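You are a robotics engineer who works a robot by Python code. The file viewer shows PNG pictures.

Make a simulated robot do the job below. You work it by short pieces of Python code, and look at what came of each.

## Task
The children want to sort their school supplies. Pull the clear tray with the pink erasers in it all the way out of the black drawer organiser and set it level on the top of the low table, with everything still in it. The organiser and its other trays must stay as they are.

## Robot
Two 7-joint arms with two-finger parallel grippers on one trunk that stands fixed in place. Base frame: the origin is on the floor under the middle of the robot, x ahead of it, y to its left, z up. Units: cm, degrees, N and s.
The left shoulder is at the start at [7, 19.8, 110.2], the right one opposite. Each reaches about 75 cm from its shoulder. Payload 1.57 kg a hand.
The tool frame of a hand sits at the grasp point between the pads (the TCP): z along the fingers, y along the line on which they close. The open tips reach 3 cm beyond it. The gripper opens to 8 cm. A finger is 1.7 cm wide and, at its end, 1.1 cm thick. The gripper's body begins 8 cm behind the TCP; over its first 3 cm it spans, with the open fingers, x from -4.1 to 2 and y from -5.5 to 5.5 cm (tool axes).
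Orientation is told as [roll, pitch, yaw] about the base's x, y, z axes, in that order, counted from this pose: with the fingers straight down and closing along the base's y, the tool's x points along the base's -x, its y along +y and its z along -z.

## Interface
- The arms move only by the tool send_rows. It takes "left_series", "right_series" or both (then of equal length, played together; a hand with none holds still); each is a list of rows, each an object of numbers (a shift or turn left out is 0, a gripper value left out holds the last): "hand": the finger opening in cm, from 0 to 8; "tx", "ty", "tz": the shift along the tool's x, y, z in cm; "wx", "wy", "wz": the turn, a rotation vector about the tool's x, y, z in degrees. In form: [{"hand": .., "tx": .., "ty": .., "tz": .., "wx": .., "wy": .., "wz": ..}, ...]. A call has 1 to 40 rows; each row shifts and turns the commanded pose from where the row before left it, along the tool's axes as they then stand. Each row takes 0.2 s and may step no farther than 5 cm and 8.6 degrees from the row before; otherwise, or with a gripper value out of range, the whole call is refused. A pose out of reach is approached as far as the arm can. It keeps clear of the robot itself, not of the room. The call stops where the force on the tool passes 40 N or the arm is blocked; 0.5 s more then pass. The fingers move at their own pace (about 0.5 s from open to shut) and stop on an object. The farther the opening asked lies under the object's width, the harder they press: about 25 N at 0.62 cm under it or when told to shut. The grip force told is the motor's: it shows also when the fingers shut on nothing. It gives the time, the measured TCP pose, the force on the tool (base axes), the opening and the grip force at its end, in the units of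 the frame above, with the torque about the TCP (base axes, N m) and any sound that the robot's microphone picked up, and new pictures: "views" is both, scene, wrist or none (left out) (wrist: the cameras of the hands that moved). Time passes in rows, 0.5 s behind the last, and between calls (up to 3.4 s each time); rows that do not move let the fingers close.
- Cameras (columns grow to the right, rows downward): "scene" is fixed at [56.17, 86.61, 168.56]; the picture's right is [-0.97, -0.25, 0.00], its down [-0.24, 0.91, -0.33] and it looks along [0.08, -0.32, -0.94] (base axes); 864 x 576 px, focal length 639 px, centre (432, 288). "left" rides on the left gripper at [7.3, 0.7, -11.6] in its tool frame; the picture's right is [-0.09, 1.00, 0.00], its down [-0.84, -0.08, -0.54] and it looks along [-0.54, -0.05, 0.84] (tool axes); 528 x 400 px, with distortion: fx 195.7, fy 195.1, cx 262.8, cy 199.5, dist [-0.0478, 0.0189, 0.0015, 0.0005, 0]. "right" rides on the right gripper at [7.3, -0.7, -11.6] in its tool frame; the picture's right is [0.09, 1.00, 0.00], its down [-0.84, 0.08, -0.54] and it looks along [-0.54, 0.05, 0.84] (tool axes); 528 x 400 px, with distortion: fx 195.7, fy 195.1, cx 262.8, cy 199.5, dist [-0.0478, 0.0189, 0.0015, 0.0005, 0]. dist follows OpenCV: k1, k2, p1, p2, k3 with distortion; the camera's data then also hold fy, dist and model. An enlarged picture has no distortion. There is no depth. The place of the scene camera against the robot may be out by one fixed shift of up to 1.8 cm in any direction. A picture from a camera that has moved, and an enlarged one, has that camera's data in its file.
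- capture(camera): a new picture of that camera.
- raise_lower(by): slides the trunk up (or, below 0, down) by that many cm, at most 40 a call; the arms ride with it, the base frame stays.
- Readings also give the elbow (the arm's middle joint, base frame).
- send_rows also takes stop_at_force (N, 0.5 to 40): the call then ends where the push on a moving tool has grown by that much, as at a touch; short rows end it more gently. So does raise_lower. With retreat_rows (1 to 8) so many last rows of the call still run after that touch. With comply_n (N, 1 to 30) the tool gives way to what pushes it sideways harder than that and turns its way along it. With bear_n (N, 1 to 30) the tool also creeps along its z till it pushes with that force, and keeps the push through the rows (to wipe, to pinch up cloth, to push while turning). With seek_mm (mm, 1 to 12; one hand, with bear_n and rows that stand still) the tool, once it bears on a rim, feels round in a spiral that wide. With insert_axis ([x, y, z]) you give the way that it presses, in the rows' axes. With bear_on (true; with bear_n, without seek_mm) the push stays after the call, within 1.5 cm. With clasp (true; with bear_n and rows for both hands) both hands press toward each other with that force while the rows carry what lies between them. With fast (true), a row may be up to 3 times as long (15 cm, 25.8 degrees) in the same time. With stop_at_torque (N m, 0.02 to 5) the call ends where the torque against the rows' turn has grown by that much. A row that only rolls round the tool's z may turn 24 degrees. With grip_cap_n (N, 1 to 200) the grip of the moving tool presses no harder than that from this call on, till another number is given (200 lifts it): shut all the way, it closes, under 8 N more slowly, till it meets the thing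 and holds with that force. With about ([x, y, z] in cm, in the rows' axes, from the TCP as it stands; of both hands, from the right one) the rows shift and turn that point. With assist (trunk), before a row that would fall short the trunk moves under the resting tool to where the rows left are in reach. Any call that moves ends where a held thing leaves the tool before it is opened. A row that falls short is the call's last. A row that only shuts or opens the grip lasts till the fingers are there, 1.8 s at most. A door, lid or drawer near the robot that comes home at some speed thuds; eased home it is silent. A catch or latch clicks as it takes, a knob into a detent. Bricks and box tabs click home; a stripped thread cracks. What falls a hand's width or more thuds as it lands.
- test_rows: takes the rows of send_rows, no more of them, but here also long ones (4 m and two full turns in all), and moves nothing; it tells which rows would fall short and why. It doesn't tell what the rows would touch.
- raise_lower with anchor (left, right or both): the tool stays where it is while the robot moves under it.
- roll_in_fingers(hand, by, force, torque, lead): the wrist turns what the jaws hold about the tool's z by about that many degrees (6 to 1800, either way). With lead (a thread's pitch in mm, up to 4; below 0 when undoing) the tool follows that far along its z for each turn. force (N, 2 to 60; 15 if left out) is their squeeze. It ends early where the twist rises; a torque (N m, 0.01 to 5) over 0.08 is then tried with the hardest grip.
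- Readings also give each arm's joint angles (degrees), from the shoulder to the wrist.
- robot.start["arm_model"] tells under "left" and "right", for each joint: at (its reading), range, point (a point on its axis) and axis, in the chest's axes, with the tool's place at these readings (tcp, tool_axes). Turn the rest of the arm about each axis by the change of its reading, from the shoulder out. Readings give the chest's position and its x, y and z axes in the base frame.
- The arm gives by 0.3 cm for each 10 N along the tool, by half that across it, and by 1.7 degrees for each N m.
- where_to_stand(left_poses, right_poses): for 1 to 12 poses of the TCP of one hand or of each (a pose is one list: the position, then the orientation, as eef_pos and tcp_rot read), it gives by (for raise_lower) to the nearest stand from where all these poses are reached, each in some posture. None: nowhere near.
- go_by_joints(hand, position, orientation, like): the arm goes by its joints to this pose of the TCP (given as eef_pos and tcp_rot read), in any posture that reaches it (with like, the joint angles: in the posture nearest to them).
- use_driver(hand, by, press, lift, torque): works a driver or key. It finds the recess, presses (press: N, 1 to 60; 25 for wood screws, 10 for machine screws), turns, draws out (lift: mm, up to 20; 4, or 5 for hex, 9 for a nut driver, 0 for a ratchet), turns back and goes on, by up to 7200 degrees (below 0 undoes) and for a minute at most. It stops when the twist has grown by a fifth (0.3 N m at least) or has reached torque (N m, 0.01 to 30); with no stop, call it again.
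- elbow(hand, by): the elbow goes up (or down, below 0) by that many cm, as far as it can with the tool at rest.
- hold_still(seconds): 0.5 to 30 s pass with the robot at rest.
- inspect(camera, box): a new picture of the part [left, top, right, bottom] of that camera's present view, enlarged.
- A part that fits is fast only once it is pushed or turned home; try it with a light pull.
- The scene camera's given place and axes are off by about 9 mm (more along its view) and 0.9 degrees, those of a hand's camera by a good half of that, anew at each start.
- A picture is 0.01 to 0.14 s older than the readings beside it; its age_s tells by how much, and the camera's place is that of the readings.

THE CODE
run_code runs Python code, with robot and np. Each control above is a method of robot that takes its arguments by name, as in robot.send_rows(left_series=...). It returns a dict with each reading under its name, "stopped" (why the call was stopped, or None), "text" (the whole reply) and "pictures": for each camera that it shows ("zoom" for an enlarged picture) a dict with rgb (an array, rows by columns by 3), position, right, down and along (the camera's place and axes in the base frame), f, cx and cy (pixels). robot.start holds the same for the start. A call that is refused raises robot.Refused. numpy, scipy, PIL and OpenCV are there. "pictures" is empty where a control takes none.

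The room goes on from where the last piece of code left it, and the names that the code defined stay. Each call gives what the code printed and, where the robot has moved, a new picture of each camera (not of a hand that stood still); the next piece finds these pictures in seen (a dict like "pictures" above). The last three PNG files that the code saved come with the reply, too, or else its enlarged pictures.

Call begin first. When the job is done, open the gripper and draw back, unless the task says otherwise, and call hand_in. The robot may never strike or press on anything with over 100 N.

Request:
begin()

```text
The code runs in /workdir/runs/start0.
time: 0.0
left_eef_pos: [25.03, 29.61, 75.57]
left_tcp_rot: [-0.1, -0.2, 0.3]
left_force: [-0.6, -0.2, 0.2]
left_ft_torque: [0.0, 0.01, 0.0]
left_width: 7.97
left_grasp_force: 0.0
left_joint angles: [-32.3, 24.9, 9.4, 140.5, 28.3, -107.4, 14.5]
left_elbow: [-2.86, 30.72, 89.73]
right_eef_pos: [38.3, 5.66, 79.94]
right_tcp_rot: [0.0, -0.2, -0.1]
right_force: [0.4, 0.3, -0.1]
right_ft_torque: [-0.04, -0.02, 0.01]
right_width: 7.99
right_grasp_force: 0.1
right_joint angles: [43.7, 1.3, -66.4, 95.4, 42.9, -110.0, 75.6]
right_elbow: [24.9, -18.22, 92.89]
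trunk travel left (down, up): [-67.6, 26.4]
chest position: [-1.42, -1.33, 110.43]
chest axes: [[0.9999, -0.0006, 0.0123], [0.0004, 0.9999, 0.0122], [-0.0123, -0.0122, 0.9999]]
at 0 s; pictures: scene, right, left
```

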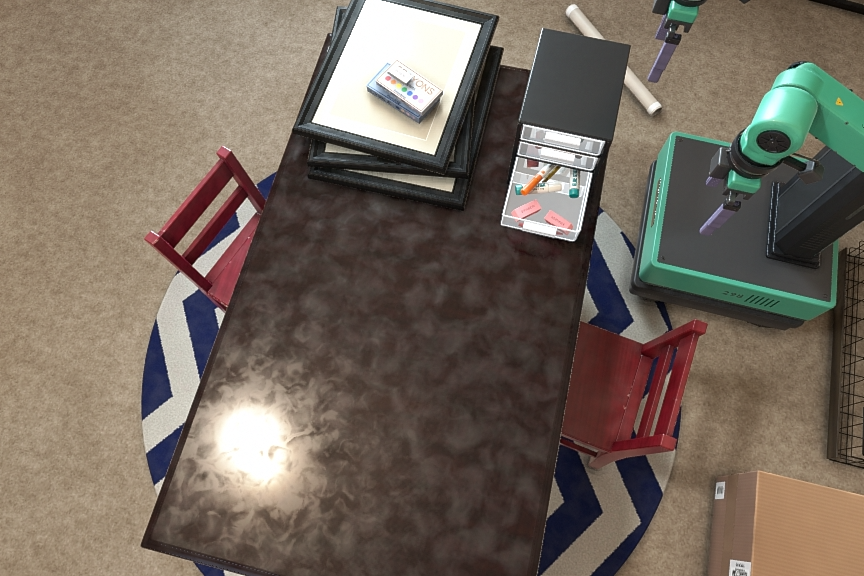

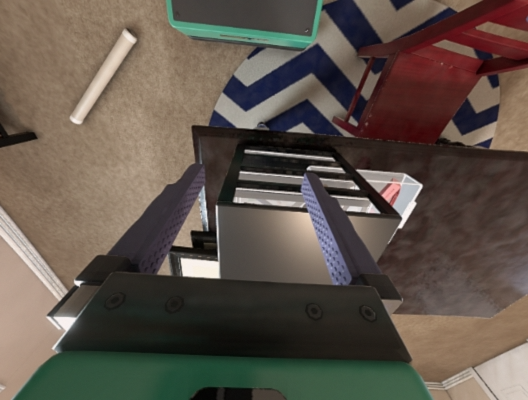

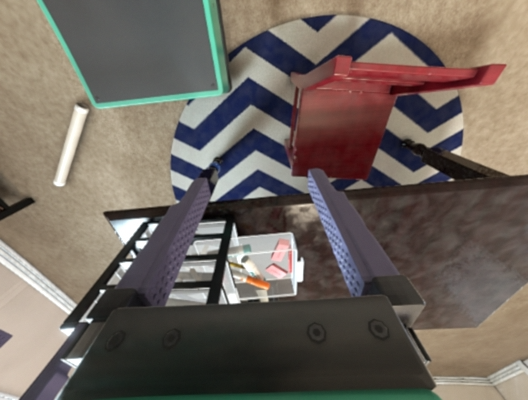

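```python
print(robot.start.keys())
print(robot.start['arm_model'])
for k,p in robot.start['pictures'].items():
    print(k,{a:b for a,b in p.items() if a!='rgb'})
r=robot.inspect(camera='scene',box=[470,100,650,260])
print(r['text'])
r=robot.inspect(camera='left',box=[130,180,340,330])
r=robot.inspect(camera='right',box=[190,110,440,290])
```

```text
dict_keys(['stopped', 'text', 'time', 'left_eef_pos', 'left_tcp_rot', 'left_force', 'left_ft_torque', 'left_width', 'left_grasp_force', 'left_joint angles', 'left_elbow', 'right_eef_pos', 'right_tcp_rot', 'right_force', 'right_ft_torque', 'right_width', 'right_grasp_force', 'right_joint angles', 'right_elbow', 'trunk travel left (down, up)', 'chest position', 'chest axes', 'pictures', 'arm_model'])
{'left': {'at': [-32.26, 24.92, 9.39, 140.51, 28.29, -107.37, 14.46], 'range': [[-66.0, 170.0], [-23.0, 147.0], [-147.0, 147.0], [2.0, 144.0], [-164.0, 164.0], [-115.0, 115.0], [-172.0, 172.0]], 'point': [[8.35, 14.69, -0.44], [8.35, 21.18, -0.52], [4.65, 24.26, -6.26], [-1.58, 31.86, -20.99], [7.9, 30.82, -20.77], [27.37, 31.97, -15.41], [27.26, 31.83, -20.91]], 'axis': [[0.0001, -0.9999, 0.0122], [0.839, -0.0065, -0.5441], [0.4935, -0.412, 0.766], [-0.0892, -0.9, -0.4267], [-0.931, 0.2275, -0.2854], [-0.2463, -0.9687, 0.031], [0.0209, 0.0267, 0.9994]], 'slides': [False, False, False, False, False, False, False], 'tcp': [26.93, 31.41, -36.4], 'tool_axes': [[-0.9998, -0.003, 0.0209], [-0.0035, 0.9996, -0.0267], [-0.0209, -0.0267, -0.9994]]}, 'right': {'at': [43.66, 1.32, -66.35, 95.44, 42.9, -110.01, 75.57], 'range': [[-66.0, 170.0], [-23.0, 147.0], [-147.0, 147.0], [2.0, 144.0], [-164.0, 164.0], [-115.0, 115.0], [-172.0, 172.0]], 'point': [[8.36, -12.01, -0.11], [8.36, -18.49, -0.03], [13.46, -18.73, -5.51], [26.23, -16.73, -17.62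], [30.4, -8.21, -16.7], [40.65, 8.15, -10.68], [40.54, 8.02, -16.17]], 'axis': [[0.0001, -0.9999, 0.0122], [-0.7319, -0.0084, -0.6814], [0.6812, -0.0318, -0.7314], [0.6642, -0.3932, 0.6358], [0.2418, 0.9178, 0.315], [0.9681, -0.2502, -0.014], [-0.0207, -0.0243, -0.9995]], 'slides': [False, False, False, False, False, False, False], 'tcp': [40.22, 7.64, -31.66], 'tool_axes': [[-0.9998, 0.0012, 0.0207], [0.0007, 0.9997, -0.0243], [-0.0207, -0.0243, -0.9995]]}}
scene {'position': array([ 56.17,  86.61, 168.56]), 'right': array([-0.9679, -0.2512,  0.    ]), 'down': array([-0.2368,  0.9127, -0.333 ]), 'along': array([ 0.0836, -0.3223, -0.9429]), 'f': 638.9, 'cx': 432.0, 'cy': 288.0, 'age_s': 0.016}
right {'position': array([30.93,  5.09, 91.61]), 'right': array([-9.080e-02,  9.959e-01, -3.000e-04]), 'down': array([0.835 , 0.0763, 0.5448]), 'along': array([ 0.5426,  0.0491, -0.8385]), 'f': 195.7, 'cx': 262.8, 'cy': 199.5, 'fy': 195.1, 'dist': array([-0.0478,  0.0189,  0.0015,  0.0005,  0.    ]), 'model': 'radial', 'age_s': 0.035}
left {'position': array([17.69, 30.37, 87.06]), 'right': array([ 0.0888,  0.9961, -0.0038]), 'down': array([ 0.8345, -0.0723,  0.5463]), 'along': array([ 0.5438, -0.0517, -0.8376]), 'f': 195.7, 'cx': 262.8, 'cy': 199.5, 'fy': 195.1, 'dist': array([-0.0478,  0.0189,  0.0015,  0.0005,  0.    ]), 'model': 'radial', 'age_s': 0.037}
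3.60 times; it has an f, cx and cy of its own
at 0 s; pictures: 002_zoom.png, 003_zoom.png, 004_zoom.png
```

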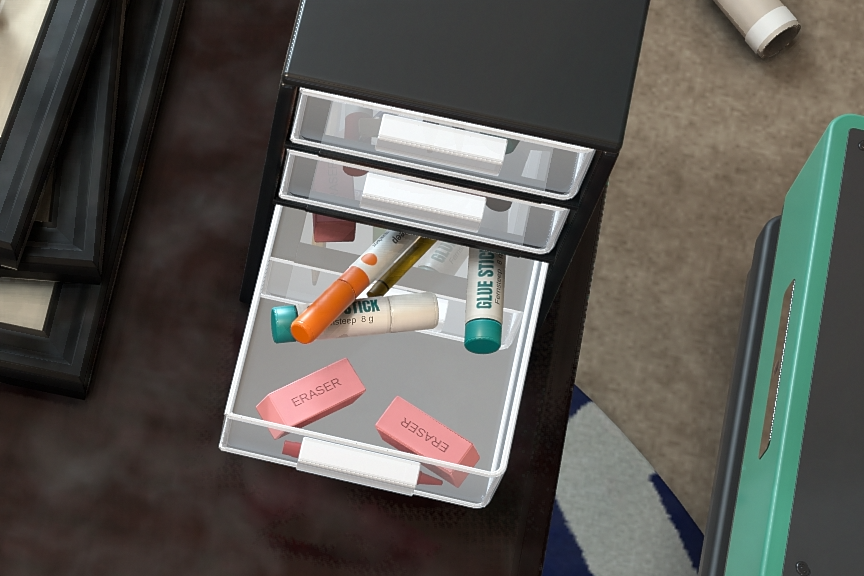

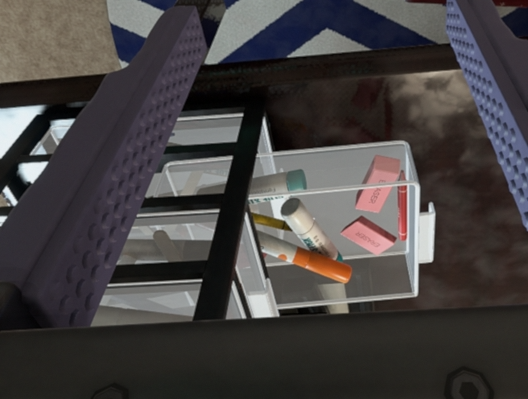

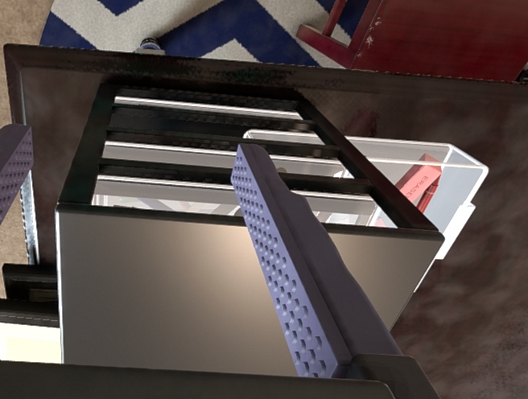

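```python
import cv2
from scipy.spatial.transform import Rotation as Rot
from PIL import Image
np.set_printoptions(precision=2,suppress=True)
def ray(p,u,v):
    if 'dist' in p and p.get('dist') is not None and np.any(p['dist']):
        K=np.array([[p['f'],0,p['cx']],[0,p.get('fy',p['f']),p['cy']],[0,0,1]])
        x,y=cv2.undistortPoints(np.array([[[u,v]]],float),K,np.array(p['dist']))[0,0]
    else:
        x=(u-p['cx'])/p['f'];y=(v-p['cy'])/p.get('fy',p['f'])
    d=np.array(p['right'])*x+np.array(p['down'])*y+np.array(p['along'])
    return np.array(p['position'],float),d/np.linalg.norm(d)
def proj(p,X):
    X=np.atleast_2d(np.array(X,float))-p['position']
    c=np.stack([X@p['right'],X@p['down'],X@p['along']],1)
    K=np.array([[p['f'],0,p['cx']],[0,p.get('fy',p['f']),p['cy']],[0,0,1]])
    d=np.array(p['dist']) if p.get('dist') is not None else np.zeros(5)
    return cv2.projectPoints(c,np.zeros(3),np.zeros(3),K,d)[0][:,0]
def tri(*obs):
    A=np.zeros((3,3));b=np.zeros(3);rs=[]
    for p,u,v in obs:
        o,d=ray(p,u,v);M=np.eye(3)-np.outer(d,d);A+=M;b+=M@o;rs.append((o,M))
    X=np.linalg.solve(A,b)
    return X,[round(float(np.linalg.norm(M@(X-o))),2) for o,M in rs]
def onz(p,u,v,z):
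    o,d=ray(p,u,v);return o+d*(z-o[2])/d[2]
S0=robot.start['pictures']
zs=robot.inspect(camera='scene',box=[470,100,650,260])['pictures']['zoom']
zl=robot.inspect(camera='left',box=[130,180,340,330])['pictures']['zoom']
zr=robot.inspect(camera='right',box=[190,110,440,290])['pictures']['zoom']
print({a:b for a,b in zl.items() if a!='rgb'})
# tray front top corners
print('tray front top near',tri((zs,503,473),(zl,417,183),(zr,488,168)))
print('tray front bottom near',tri((zs,487,505),(zl,409,142)))
print('tray front top far',tri((zs,226,413),(zl,416,296)))
print('org top front near',tri((zs,621,151),(zr,443,234)))
print('org top rear near',tri((S0['scene'],630,44),(zr,57,205)))
print('table corner near -y',tri((S0['right'],192,127),(S0['left'],104,212)))
print('orange',tri((zs,303,333),(zl,348,274)))
```

```text
{'position': array([17.69, 30.37, 87.06]), 'right': array([ 0.09,  1.  , -0.  ]), 'down': array([ 0.83, -0.07,  0.55]), 'along': array([ 0.54, -0.05, -0.84]), 'f': 480.0, 'cx': 334.9, 'cy': 59.5, 'age_s': 0.037}
tray front top near (array([43.2 , 33.44, 63.69]), [0.75, 0.37, 0.75])
tray front bottom near (array([42.62, 33.75, 60.4 ]), [0.22, 0.22])
tray front top far (array([56.65, 33.83, 64.06]), [0.23, 0.23])
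org top front near (array([41.93, 21.42, 75.06]), [0.47, 0.47])
org top rear near (array([41.85,  1.56, 75.87]), [0.02, 0.02])
table corner near -y (array([40.57, -7.94, 52.42]), [0.18, 0.18])
orange (array([53.79, 28.28, 63.64]), [0.17, 0.17])
at 0 s; pictures: 005_zoom.png, 006_zoom.png, 007_zoom.png
```

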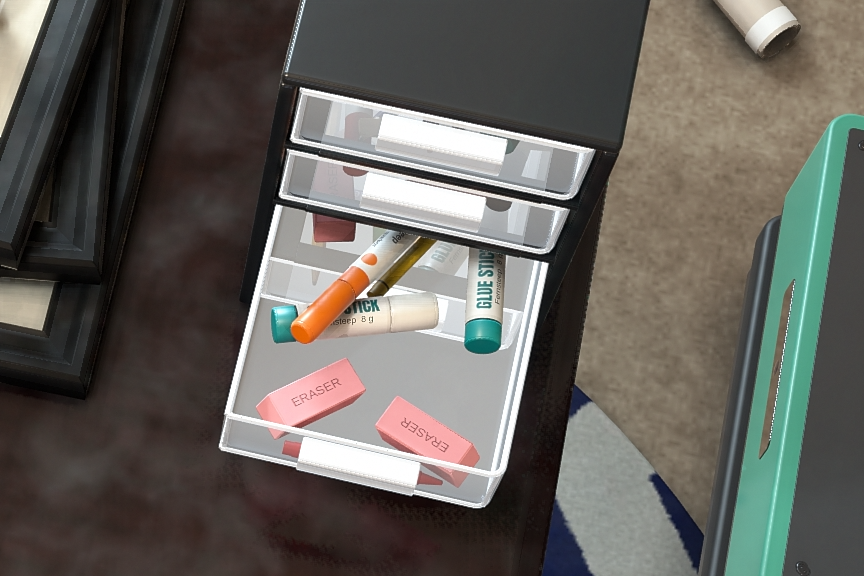

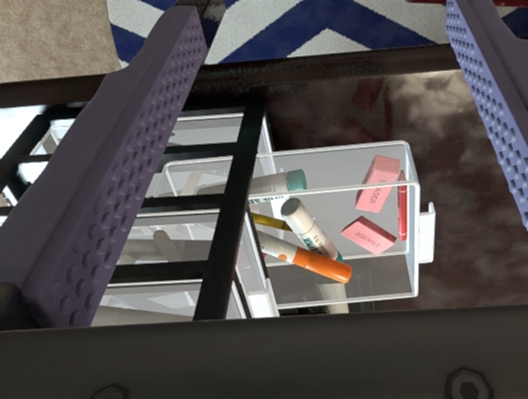

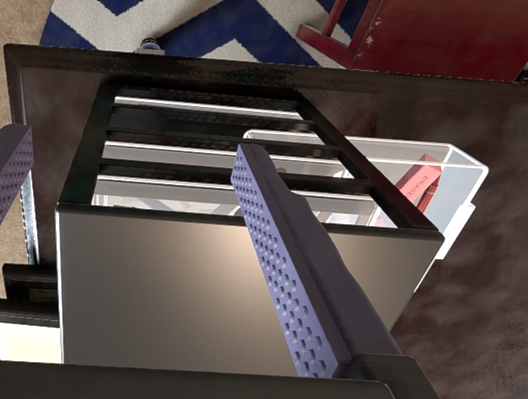

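```python
R0=np.diag([-1.,1,-1])
def Rof(rpy): return Rot.from_euler('xyz',rpy,degrees=True).as_matrix()@R0
def rpyof(R): return Rot.from_matrix(R@R0.T).as_euler('xyz',degrees=True)
state={'last':robot.start}
def upd(r):
    if 'left_eef_pos' in r: state['last']=r
    return r
def pose(h):
    r=state['last'];return np.array(r[h+'_eef_pos'],float),Rof(r[h+'_tcp_rot'])
def mkrows(p0,Ra,p1,Rb,step=3.,ang=6.,n=None,hand=None):
    rv=Rot.from_matrix(Ra.T@Rb).as_rotvec()
    if n is None: n=int(max(1,np.ceil(np.linalg.norm(p1-p0)/step),np.ceil(np.degrees(np.linalg.norm(rv))/ang)))
    rows=[];R=Ra.copy();dR=Rot.from_rotvec(rv/n).as_matrix()
    for i in range(n):
        t=R.T@((p1-p0)/n);w=np.degrees(rv/n)
        row=dict(tx=t[0],ty=t[1],tz=t[2],wx=w[0],wy=w[1],wz=w[2])
        row={k:float(v) for k,v in row.items()}
        if hand is not None: row['hand']=hand
        rows.append(row);R=R@dR
    return rows
def brief(r,h='left'):
    print('t',r['time'],'stopped',r['stopped'],'|',h,r[h+'_eef_pos'],r[h+'_tcp_rot'],'F',r[h+'_force'],'T',r[h+'_ft_torque'],'w',r[h+'_width'],'g',r[h+'_grasp_force'],'\n   J',r[h+'_joint angles'],'elb',r[h+'_elbow'],'chest',r['chest position'])
    for l in r['text'].split('\n'):
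        if 'sound' in l.lower() or 'short' in l.lower(): print('   !!',l)
def move(h,pos,rpy=None,step=3.,ang=6.,hand=None,test=False,**kw):
    p0,Ra=pose(h);Rb=Ra if rpy is None else Rof(rpy)
    rows=mkrows(p0,Ra,np.array(pos,float),Rb,step,ang,hand=hand)
    if test:
        r=robot.test_rows(**{h+'_series':rows});print(r['text']);return r
    r=upd(robot.send_rows(**{h+'_series':rows},**kw));brief(r,h);return r
move('right',[34,-3,88],[0,0,0])
move('left',[30,34,84],[0,0,0])
move('left',[47,38,82],[0,0,-90],test=True)
print(robot.where_to_stand(left_poses=[[47,38,82,0,0,-90],[43,28,62,0,0,-90],[43,45,62,0,0,-90],[50,50,55,0,0,-90]])['text'])
```

```text
t 2.2 stopped None | right [34.23, -2.85, 87.82] [-0.1, -0.1, -0.1] F [-0.1, 0.3, 0.2] T [0.02, -0.01, -0.02] w 7.99 g 0.0 
   J [63.2, 27.9, -71.5, 126.9, 74.2, -108.6, 92.7] elb [28.15, -28.98, 100.54] chest [-1.4, -1.36, 110.45]
t 3.6 stopped None | left [29.87, 33.93, 84.08] [0.0, -0.3, 0.3] F [0.1, 0.3, -0.6] T [-0.01, -0.01, -0.01] w 7.97 g 0.0 
   J [-21.6, 47.2, 21.3, 137.6, 58.1, -113.8, 24.8] elb [3.4, 38.61, 94.05] chest [-1.41, -1.36, 110.25]
every row is in reach
by: None
at 4 s; pictures: scene, right, left
```

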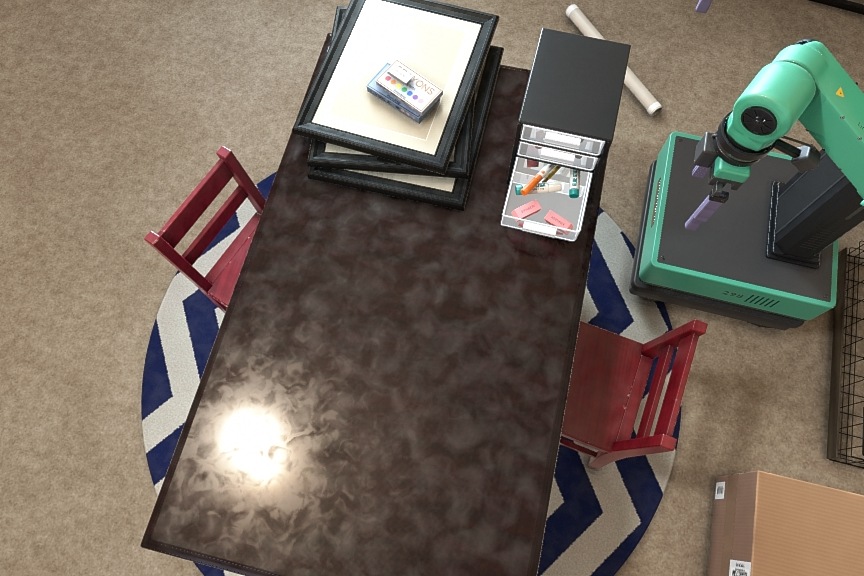

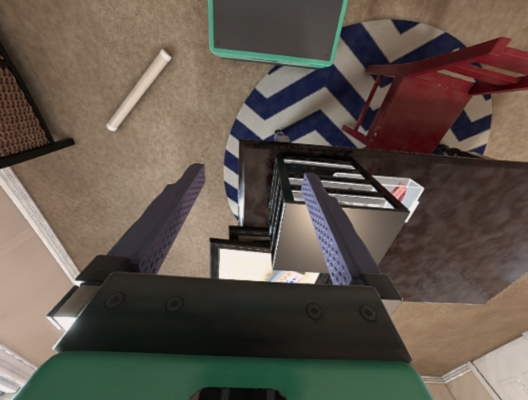

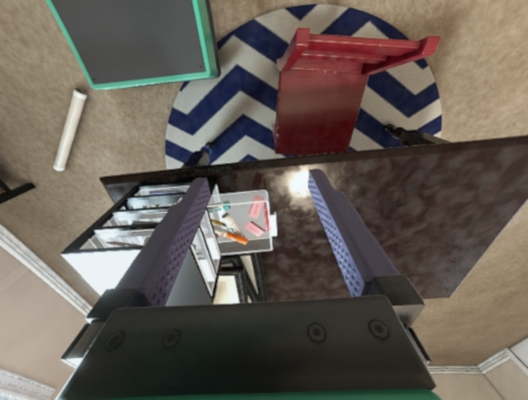

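```python
V1=dict(seen)
print(robot.where_to_stand(left_poses=[[43,28,62,0,0,-90],[43,45,62,0,0,-90],[46,50,55,0,0,-90],[43,28,72,0,0,-90]])['text'])
move('left',[49,42,79],[0,0,-90])
V2=robot.capture(camera='left')['pictures']['left']
Z2=robot.inspect(camera='left',box=[170,110,370,280])['pictures']['zoom']
```

```text
by: -30.0
t 8.0 stopped None | left [49.26, 42.13, 78.47] [0.0, -0.2, -90.0] F [-0.5, -0.2, -0.3] T [0.02, 0.0, 0.02] w 7.97 g 0.1 
   J [45.4, 48.1, -38.3, 65.5, 59.3, -91.6, -86.1] elb [21.13, 37.23, 99.31] chest [-1.23, -1.38, 110.47]
at 8 s; pictures: scene, left, 016_zoom.png
```

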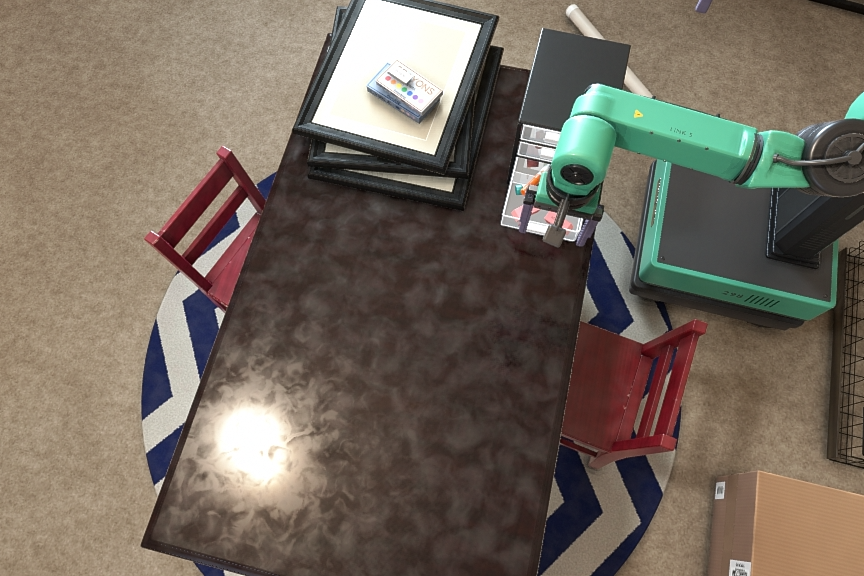

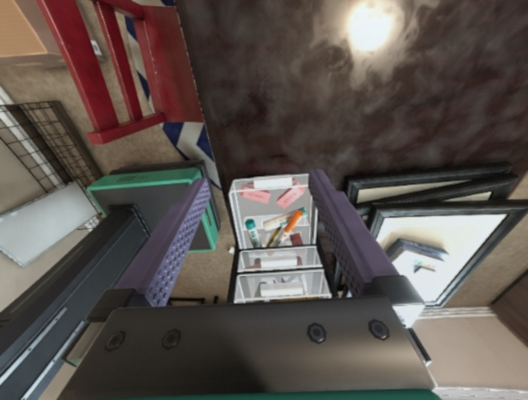

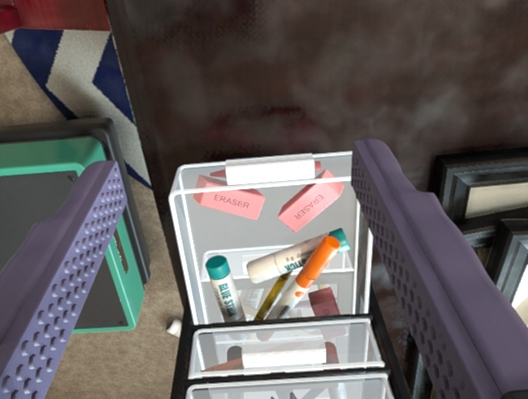

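```python
print('chair top a',tri((S0['scene'],702,327),(V1['left'],301,32),(V2,93,138)))
print('chair top b',tri((S0['scene'],670,444),(V1['left'],434,40)))
print('table edge',onz(S0['scene'],581,322,52.4),onz(S0['scene'],541,575,52.4),onz(S0['scene'],143,545,52.4))
print('frames corner',onz(S0['scene'],465,207,53),onz(S0['scene'],308,178,53))
move('right',[30,-18,86],[0,0,0])
for dz in [-15,-20,-25]:
    pass
r=upd(robot.raise_lower(by=-22,anchor='left'));brief(r);brief(r,'right')
```

```text
chair top a (array([16.12, 42.04, 52.78]), [0.77, 0.74, 0.51])
chair top b (array([19.2 , 64.72, 53.27]), [0.71, 0.71])
table edge [37.46 46.43 52.4 ] [36.19 91.38 52.4 ] [102.14 103.7   52.4 ]
frames corner [64.33 28.75 53.  ] [96.91 30.41 53.  ]
t 9.9 stopped None | right [32.12, -10.54, 86.95] [0.1, -0.1, 0.2] F [0.7, 0.0, -1.0] T [-0.02, 0.01, -0.02] w 7.99 g 0.0 
   J [43.4, 40.8, -55.4, 140.4, 67.8, -115.7, 83.8] elb [22.24, -34.42, 96.4] chest [-1.28, -1.34, 110.45]
   !! right hand out of reach, approached as far as the arm can: row 4 (row 4: joint 4, 6 at its end (1 is at the shoulder); short by 2.5 cm and 0.0 degrees)
t 13.6 stopped None | left [49.21, 42.11, 78.48] [-0.3, -0.1, -90.1] F [-0.5, 0.0, 0.1] T [0.03, 0.01, -0.04] w 7.97 g 0.1 
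   J [82.6, 56.2, -57.2, 69.6, 77.0, -114.0, -80.4] elb [22.98, 39.37, 87.64] chest [-0.89, -1.09, 88.47]
t 13.6 stopped None | right [32.19, -10.34, 64.95] [0.1, -0.1, 0.2] F [0.1, 0.1, 0.1] T [-0.01, 0.02, 0.06] w 7.99 g 0.1 
   J [42.8, 41.3, -54.9, 141.1, 67.8, -115.8, 83.8] elb [21.95, -34.47, 74.81] chest [-0.89, -1.09, 88.47]
at 14 s; pictures: scene, right
```

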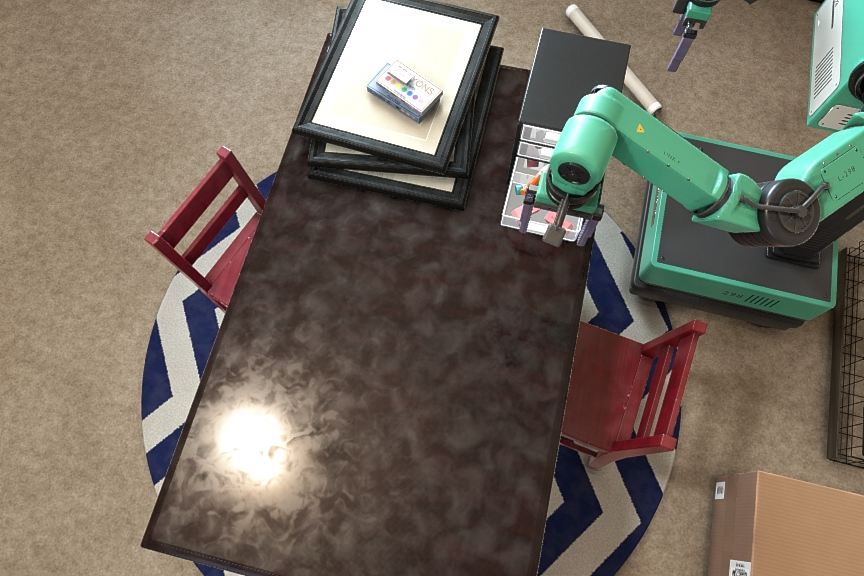

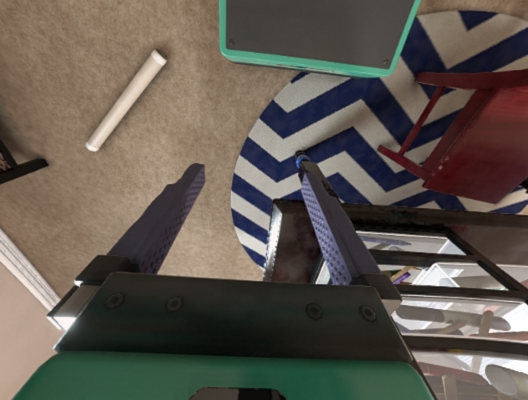

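```python
move('left',[50,44,66],[0,-35,-90],test=True)
move('right',[33,10,62],[0,-40,20],test=True)
r=move('left',[50,44,66],[0,-35,-90])
V3=robot.capture(camera='left')['pictures']['left']
Z3=robot.inspect(camera='left',box=[190,130,340,250])['pictures']['zoom']
```

```text
left hand would fall short: row 6 (row 6: the arm is stretched; short by 2.0 cm and 6.0 degrees; no clear posture reaches the last pose from here; it does with the tool turned by [30.0, 0.0, 0.0] degrees about the base axes; with assist the robot looks for a place from which the rows are in reach)
right hand would fall short: row 1 (row 1: joint 4, 6 at its end (1 is at the shoulder); short by 1.8 cm and 4.0 degrees; another posture of the arm reaches the last pose; with assist the robot looks for a place from which the rows are in reach)
t 15.3 stopped None | left [49.19, 43.35, 68.23] [1.3, -27.5, -90.2] F [0.4, 0.1, 0.4] T [0.0, -0.01, 0.01] w 7.97 g 0.1 
   J [82.2, 41.9, -52.2, 19.7, 83.8, -105.7, -110.6] elb [27.23, 34.91, 87.14] chest [-0.9, -1.09, 88.42]
   !! left hand out of reach, approached as far as the arm can: row 6 (row 6: the arm is stretched; short by 2.1 cm and 6.0 degrees)
at 15 s; pictures: scene, left, 025_zoom.png
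```

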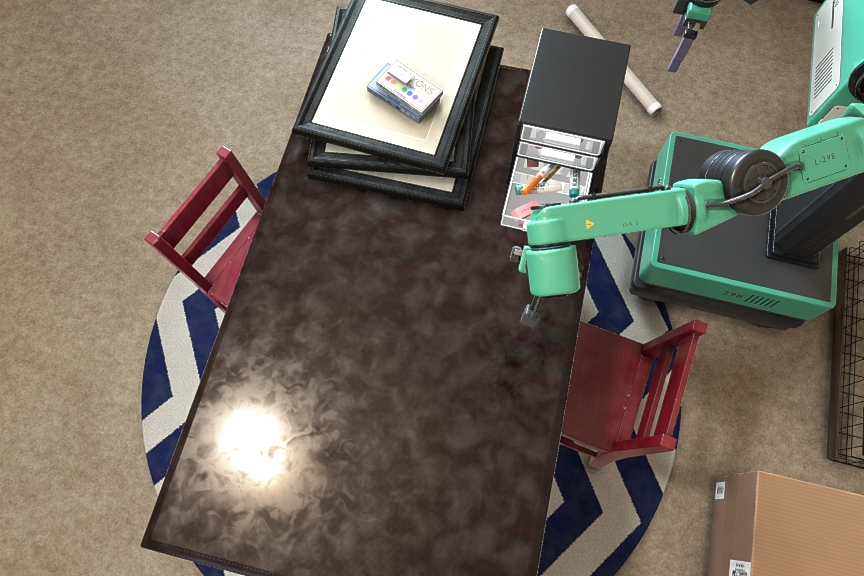

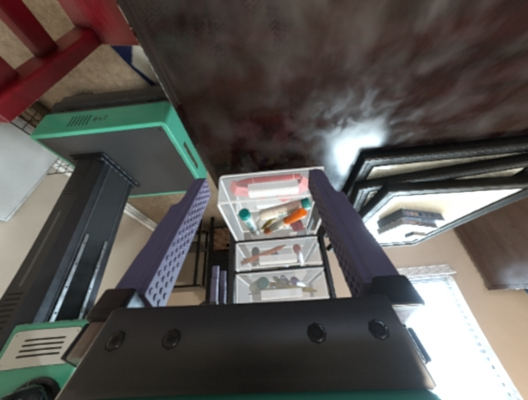

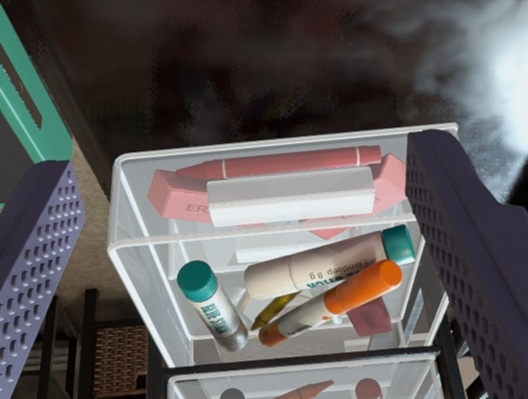

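```python
print('front top near',tri((Z2,171,196),(Z3,110,245),(zl,417,183)))
print('front bottom near',tri((Z2,178,167),(Z3,115,156),(zl,409,142)))
print('glue cap near',tri((Z2,216,263),(Z3,194,273),(zl,303,180)))
print('orange',tri((Z2,331,242),(Z3,394,272),(zl,348,274)))
r=move('left',[43,38,74],[0,0,-90])
V4=robot.capture(camera='left')['pictures']['left']
Z4=robot.inspect(camera='left',box=[220,130,400,300])['pictures']['zoom']
```

```text
front top near (array([43.32, 33.91, 63.48]), [0.13, 0.35, 0.4])
front bottom near (array([43.33, 33.95, 59.3 ]), [0.18, 0.36, 0.45])
glue cap near (array([45.2 , 25.49, 60.78]), [0.15, 0.36, 0.41])
orange (array([54.63, 28.24, 62.85]), [0.31, 0.23, 0.34])
t 17.1 stopped None | left [43.71, 38.35, 74.26] [-1.3, -1.3, -90.5] F [-0.1, -0.4, -0.4] T [-0.01, 0.02, -0.04] w 7.97 g 0.1 
   J [70.1, 72.5, -55.3, 98.0, 88.9, -107.2, -66.6] elb [16.54, 42.94, 86.58] chest [-1.0, -1.04, 88.66]
at 17 s; pictures: scene, left, 029_zoom.png
```

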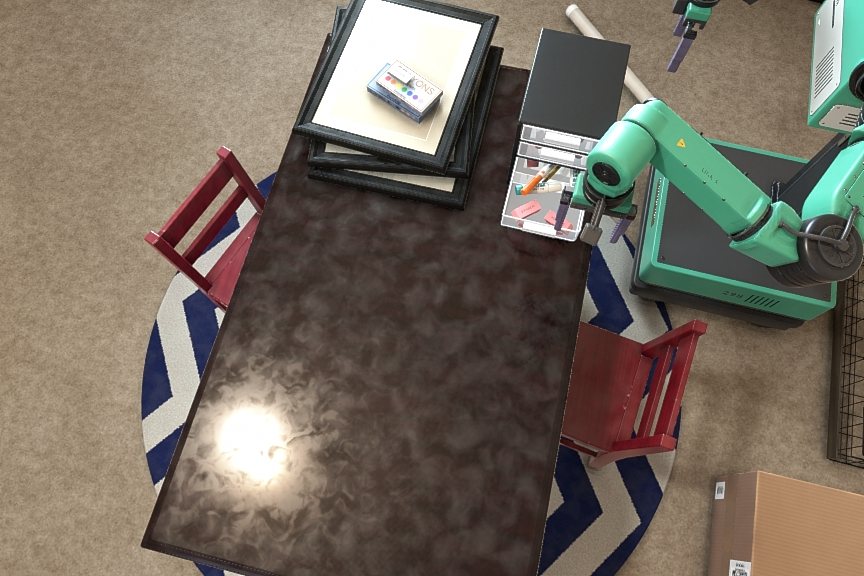

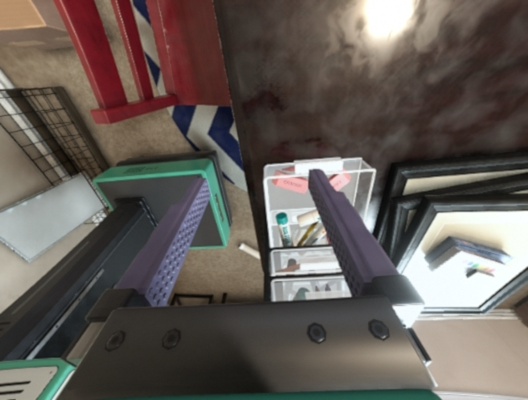

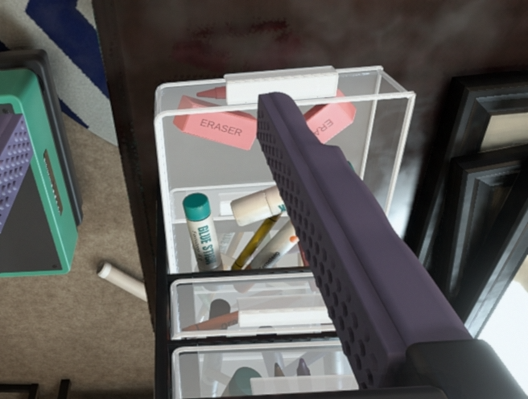

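```python
print('front top near',tri((Z2,171,196),(Z3,110,245),(Z4,155,116)))
print('front bottom near',tri((Z2,178,167),(Z3,115,156),(Z4,158,87)))
print('front top far',tri((Z4,413,95),(zl,416,296)))
print('front bottom far',tri((Z4,382,68),(Z3,457,126)))
print('glue cap near',tri((Z2,216,263),(Z3,194,273),(Z4,195,200)))
print('tray2 top near corner',tri((Z2,193,329),(Z3,169,379),(Z4,173,284)))
for z in (63.3,63.8):
    print(z,'near rim',onz(Z4,156,130,z),onz(Z4,168,270,z),'|',onz(Z2,172,205,z),onz(Z2,190,322,z),'|',onz(Z3,112,255,z),onz(Z3,168,366,z))
    print(z,'far rim',onz(Z4,413,97,z),onz(Z4,384,225,z),'|', onz(Z2,368,230,z),onz(Z2,366,312,z))
print('eraser near corners',onz(Z4,173,122,60.4),onz(Z4,248,148,60.4),onz(Z4,182,97,59.8))
print(robot.where_to_stand(right_poses=[[34,12,60,0,-40,30]])['text'])
```

```text
front top near (array([43.08, 33.74, 63.01]), [0.1, 0.01, 0.1])
front bottom near (array([43.1 , 33.7 , 58.72]), [0.07, 0.04, 0.09])
front top far (array([57.23, 33.88, 63.63]), [0.28, 0.28])
front bottom far (array([57.39, 33.71, 58.83]), [0.03, 0.03])
glue cap near (array([45.04, 25.17, 60.26]), [0.11, 0.02, 0.09])
tray2 top near corner (array([43.06, 21.91, 64.82]), [0.19, 0.06, 0.2])
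63.3 near rim [43.06 33.09 63.3 ] [42.78 21.4  63.3 ] | [43.07 33.06 63.3 ] [42.43 21.35 63.3 ] | [43.11 33.46 63.3 ] [42.59 19.69 63.3 ]
63.3 far rim [57.23 33.87 63.3 ] [57.37 24.52 63.3 ] | [56.94 29.57 63.3 ] [57.21 21.13 63.3 ]
63.8 near rim [43.1  33.37 63.8 ] [42.82 21.95 63.8 ] | [43.2  33.36 63.8 ] [42.57 21.88 63.8 ] | [43.38 34.37 63.8 ] [42.89 21.17 63.8 ]
63.8 far rim [56.95 34.14 63.8 ] [57.09 25.   63.8 ] | [56.81 29.94 63.8 ] [57.08 21.66 63.8 ]
eraser near corners [44.01 31.92 60.4 ] [48.84 29.5  60.4 ] [44.7  33.35 59.8 ]
by: 0.0
at 17 s; pictures: scene
```

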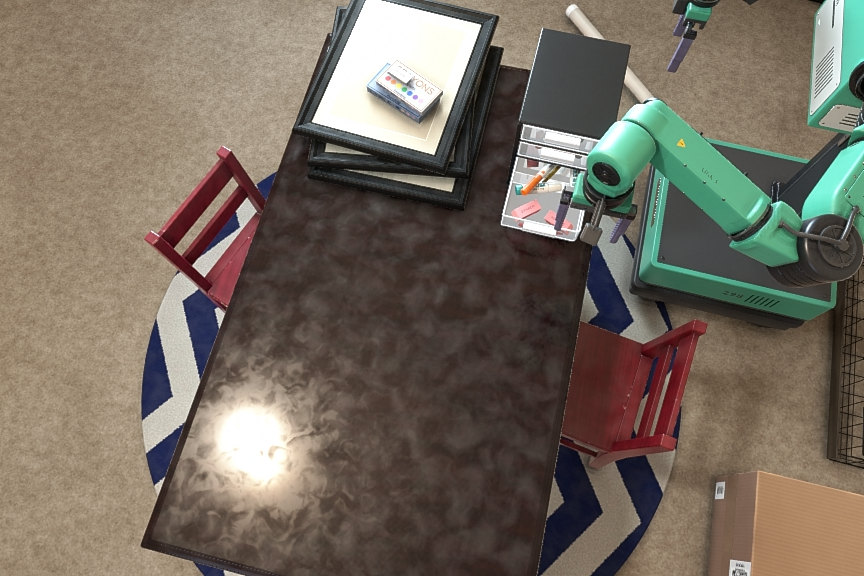

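```python
def path(h,wps,step=3.,ang=6.):
    p0,Ra=pose(h);rows=[]
    for pos,rpy in wps:
        p1=np.array(pos,float);Rb=Rof(rpy)
        rows+=mkrows(p0,Ra,p1,Rb,step,ang);p0,Ra=p1,Rb
    return rows
for wps in ([([32,0,60],[0,0,0]),([33,14,57],[0,-25,20])],
            [([32,2,60],[0,0,0]),([33,16,57],[0,-10,20]),([34,18,58],[0,-30,30])],
            [([32,2,60],[0,0,0]),([33,10,58],[0,-10,45]),([35,14,58],[0,-35,45])]):
    rows=path('right',wps);print(len(rows),robot.test_rows(right_series=rows)['text'])
```

```text
10 every row is in reach
14 every row is in reach
18 every row is in reach
at 17 s; pictures: scene
```

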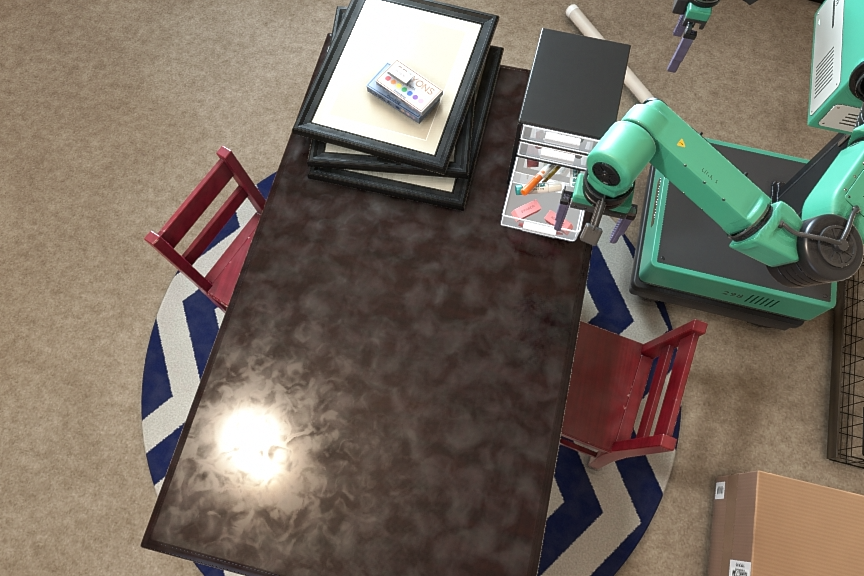

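```python
rows=path('right',[([32,2,60],[0,0,0]),([32,14,58],[0,-10,15]),([33.5,17,58.5],[0,-33,20])])
print(robot.test_rows(right_series=rows)['text'])
r=upd(robot.send_rows(right_series=rows));brief(r,'right');brief(r)
W1=robot.capture(camera='right')['pictures']['right']
ZW1=robot.inspect(camera='right',box=[150,150,370,290])['pictures']['zoom']
```

```text
every row is in reach
t 20.9 stopped None | right [33.64, 16.94, 58.36] [-0.2, -32.7, 19.8] F [0.0, -0.8, -0.5] T [-0.01, 0.01, 0.04] w 7.99 g 0.1 
   J [64.4, -4.9, -106.3, 104.3, 30.0, -87.9, 96.8] elb [28.92, -15.04, 76.95] chest [-0.95, -1.04, 88.26]
t 20.9 stopped None | left [43.79, 38.48, 74.47] [-1.3, -1.1, -90.5] F [0.8, 0.4, 0.2] T [0.0, -0.03, 0.01] w 7.97 g 0.1 
   J [70.6, 72.4, -55.1, 98.1, 88.9, -107.9, -66.4] elb [16.89, 43.02, 86.33] chest [-0.95, -1.04, 88.26]
at 21 s; pictures: scene, right, 040_zoom.png
```

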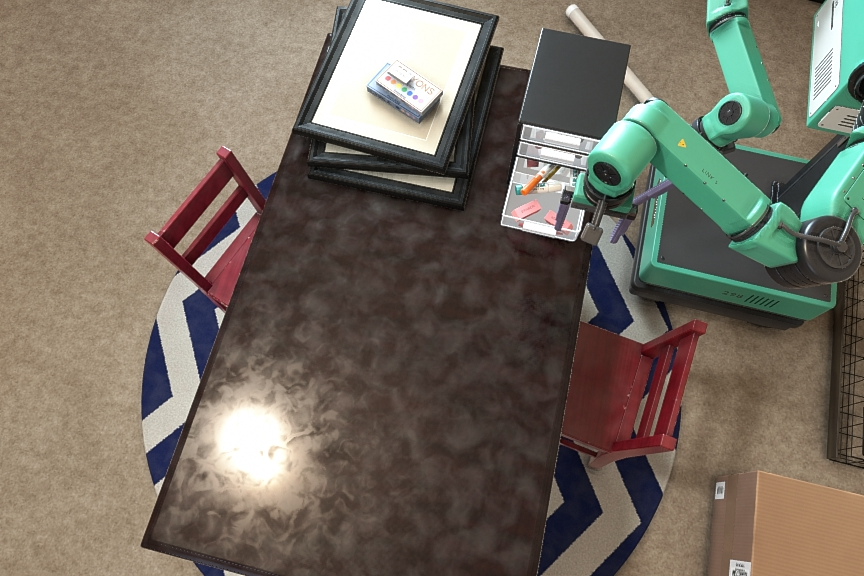

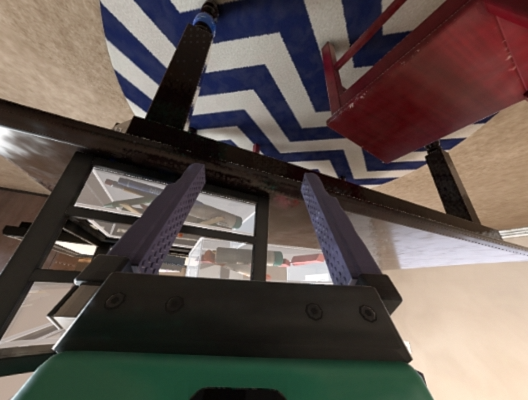

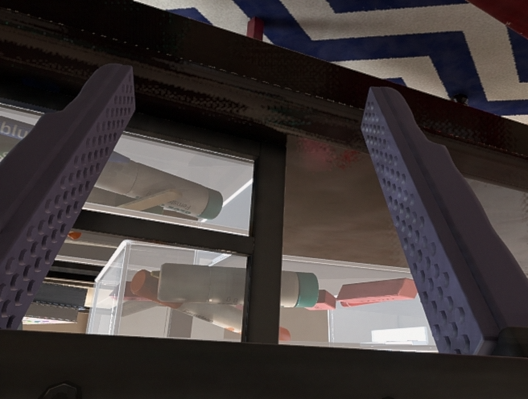

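```python
rows=path('right',[([34,19,63],[0,-50,20])])
t=robot.test_rows(right_series=rows)['text'];print(t)
if 'every' in t:
    r=upd(robot.send_rows(right_series=rows));brief(r,'right');brief(r)
    W1=robot.capture(camera='right')['pictures']['right']
    ZW1=robot.inspect(camera='right',box=[160,150,360,290])['pictures']['zoom']
```

```text
every row is in reach
t 21.9 stopped None | right [33.83, 18.83, 63.23] [0.6, -50.1, 19.6] F [1.4, 0.7, -0.4] T [0.0, 0.01, 0.0] w 7.99 g 0.0 
   J [66.9, -8.2, -111.1, 106.3, 14.6, -92.2, 104.0] elb [29.16, -13.54, 77.62] chest [-0.96, -1.03, 88.26]
t 21.9 stopped None | left [43.78, 38.49, 74.47] [-1.3, -1.1, -90.5] F [0.3, -0.1, 1.4] T [0.01, -0.01, 0.0] w 7.97 g 0.1 
   J [70.6, 72.4, -55.1, 98.1, 88.9, -107.9, -66.4] elb [16.89, 43.02, 86.33] chest [-0.96, -1.03, 88.26]
at 22 s; pictures: scene, right, 045_zoom.png
```

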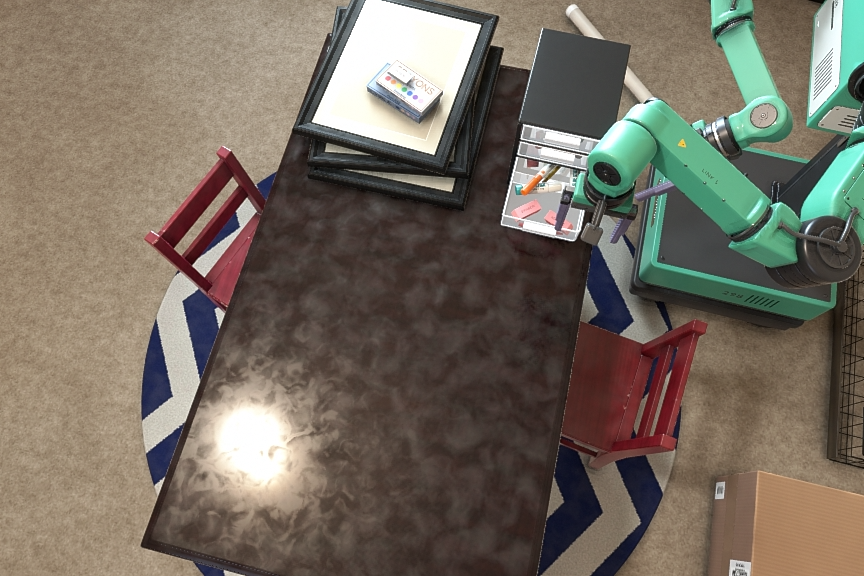

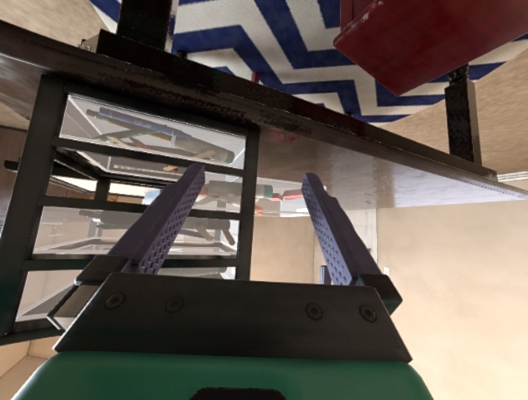

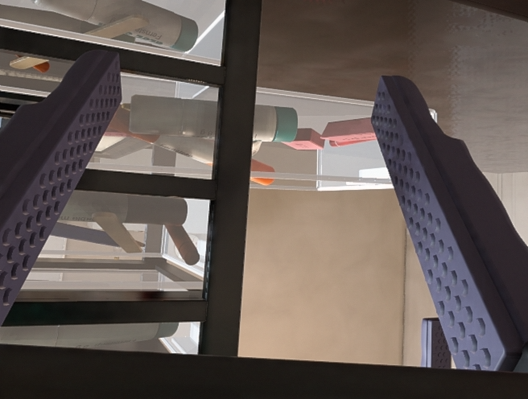

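```python
rows=path('right',[([34,17,68],[0,-66,20])])
t=robot.test_rows(right_series=rows)['text'];print(t)
if 'every' in t:
    r=upd(robot.send_rows(right_series=rows));brief(r,'right');brief(r)
    W2=robot.capture(camera='right')['pictures']['right']
    ZW2=robot.inspect(camera='right',box=[170,80,370,220])['pictures']['zoom']
def side(box=[170,80,370,220],name='side.png'):
    z=robot.inspect(camera='right',box=box)['pictures']['zoom']
    Image.fromarray(z['rgb'][::-1,::-1]).resize((z['rgb'].shape[1]*2,z['rgb'].shape[0]*2),Image.LANCZOS).save(name)
    return z
```

```text
every row is in reach
t 23.0 stopped None | right [34.03, 16.96, 67.94] [-0.7, -65.8, 21.0] F [0.1, -0.4, 0.7] T [0.01, 0.01, -0.01] w 7.99 g 0.0 
   J [71.3, -6.1, -116.6, 112.9, 1.2, -98.8, 109.0] elb [29.72, -14.77, 79.02] chest [-0.95, -1.04, 88.3]
t 23.0 stopped None | left [43.79, 38.49, 74.46] [-1.3, -1.1, -90.5] F [-0.7, 0.5, 0.9] T [0.01, 0.0, -0.01] w 7.97 g 0.0 
   J [70.5, 72.4, -55.1, 98.1, 88.9, -107.8, -66.4] elb [16.89, 43.02, 86.33] chest [-0.95, -1.04, 88.3]
at 23 s; pictures: scene, right, 050_zoom.png
```

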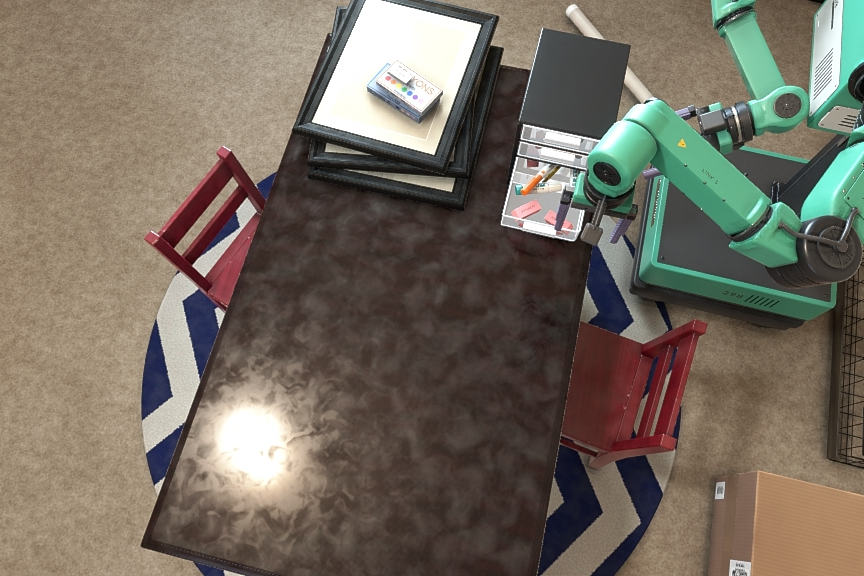

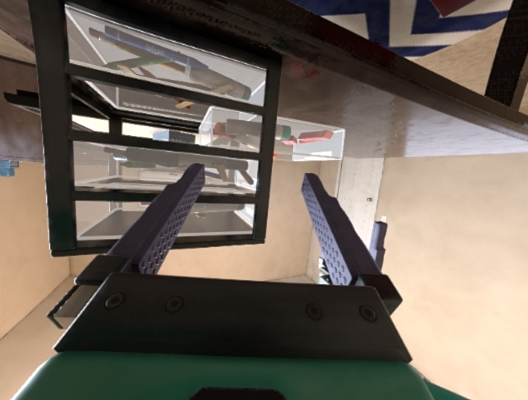

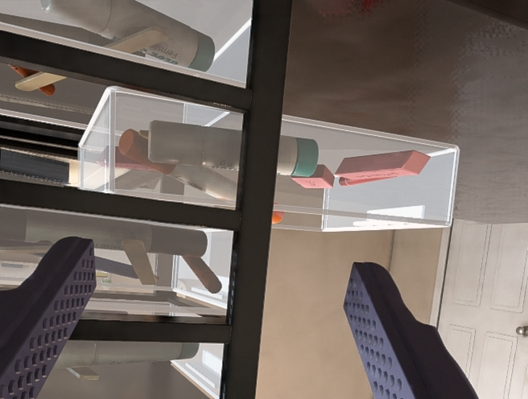

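```python
from PIL import ImageDraw
def rect(p,o,eu,ev,ur,vr,s=36,name=None,lab=True):
    us=np.arange(ur[0],ur[1],1/s);vs=np.arange(vr[1],vr[0],-1/s)
    U,V=np.meshgrid(us,vs)
    X=np.array(o,float)+U.reshape(-1,1)*np.array(eu)+V.reshape(-1,1)*np.array(ev)
    uv=proj(p,X).astype(np.float32).reshape(U.shape+(2,))
    im=Image.fromarray(cv2.remap(np.ascontiguousarray(p['rgb']),uv[...,0],uv[...,1],cv2.INTER_CUBIC))
    d=ImageDraw.Draw(im,'RGBA')
    for u in range(int(np.ceil(ur[0])),int(ur[1])+1):
        if u%2==0:
            x=(u-ur[0])*s;d.line([(x,0),(x,im.size[1])],fill=(255,255,0,50));d.text((x+2,2),str(u),fill=(255,255,0,255))
    for v in range(int(np.ceil(vr[0])),int(vr[1])+1):
        if v%2==0:
            y=(vr[1]-v)*s;d.line([(0,y),(im.size[0],y)],fill=(255,255,0,50));d.text((2,y+2),str(v),fill=(255,255,0,255))
    if name: im.save(name)
    return im
z=robot.inspect(camera='right',box=[190,85,360,185])['pictures']['zoom']
rect(z,[43,0,0],[0,1,0],[0,0,1],[12,38],[55,68],s=44,name='a.png')
rect(W2,[41.8,0,0],[0,1,0],[0,0,1],[-2,38],[48,78],s=26,name='b.png')
rect(Z4,[0,0,63.3],[1,0,0],[0,1,0],[39,60],[18,38],s=36,name='c.png')
```

```text
at 23 s; pictures: a.png, b.png, c.png
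```

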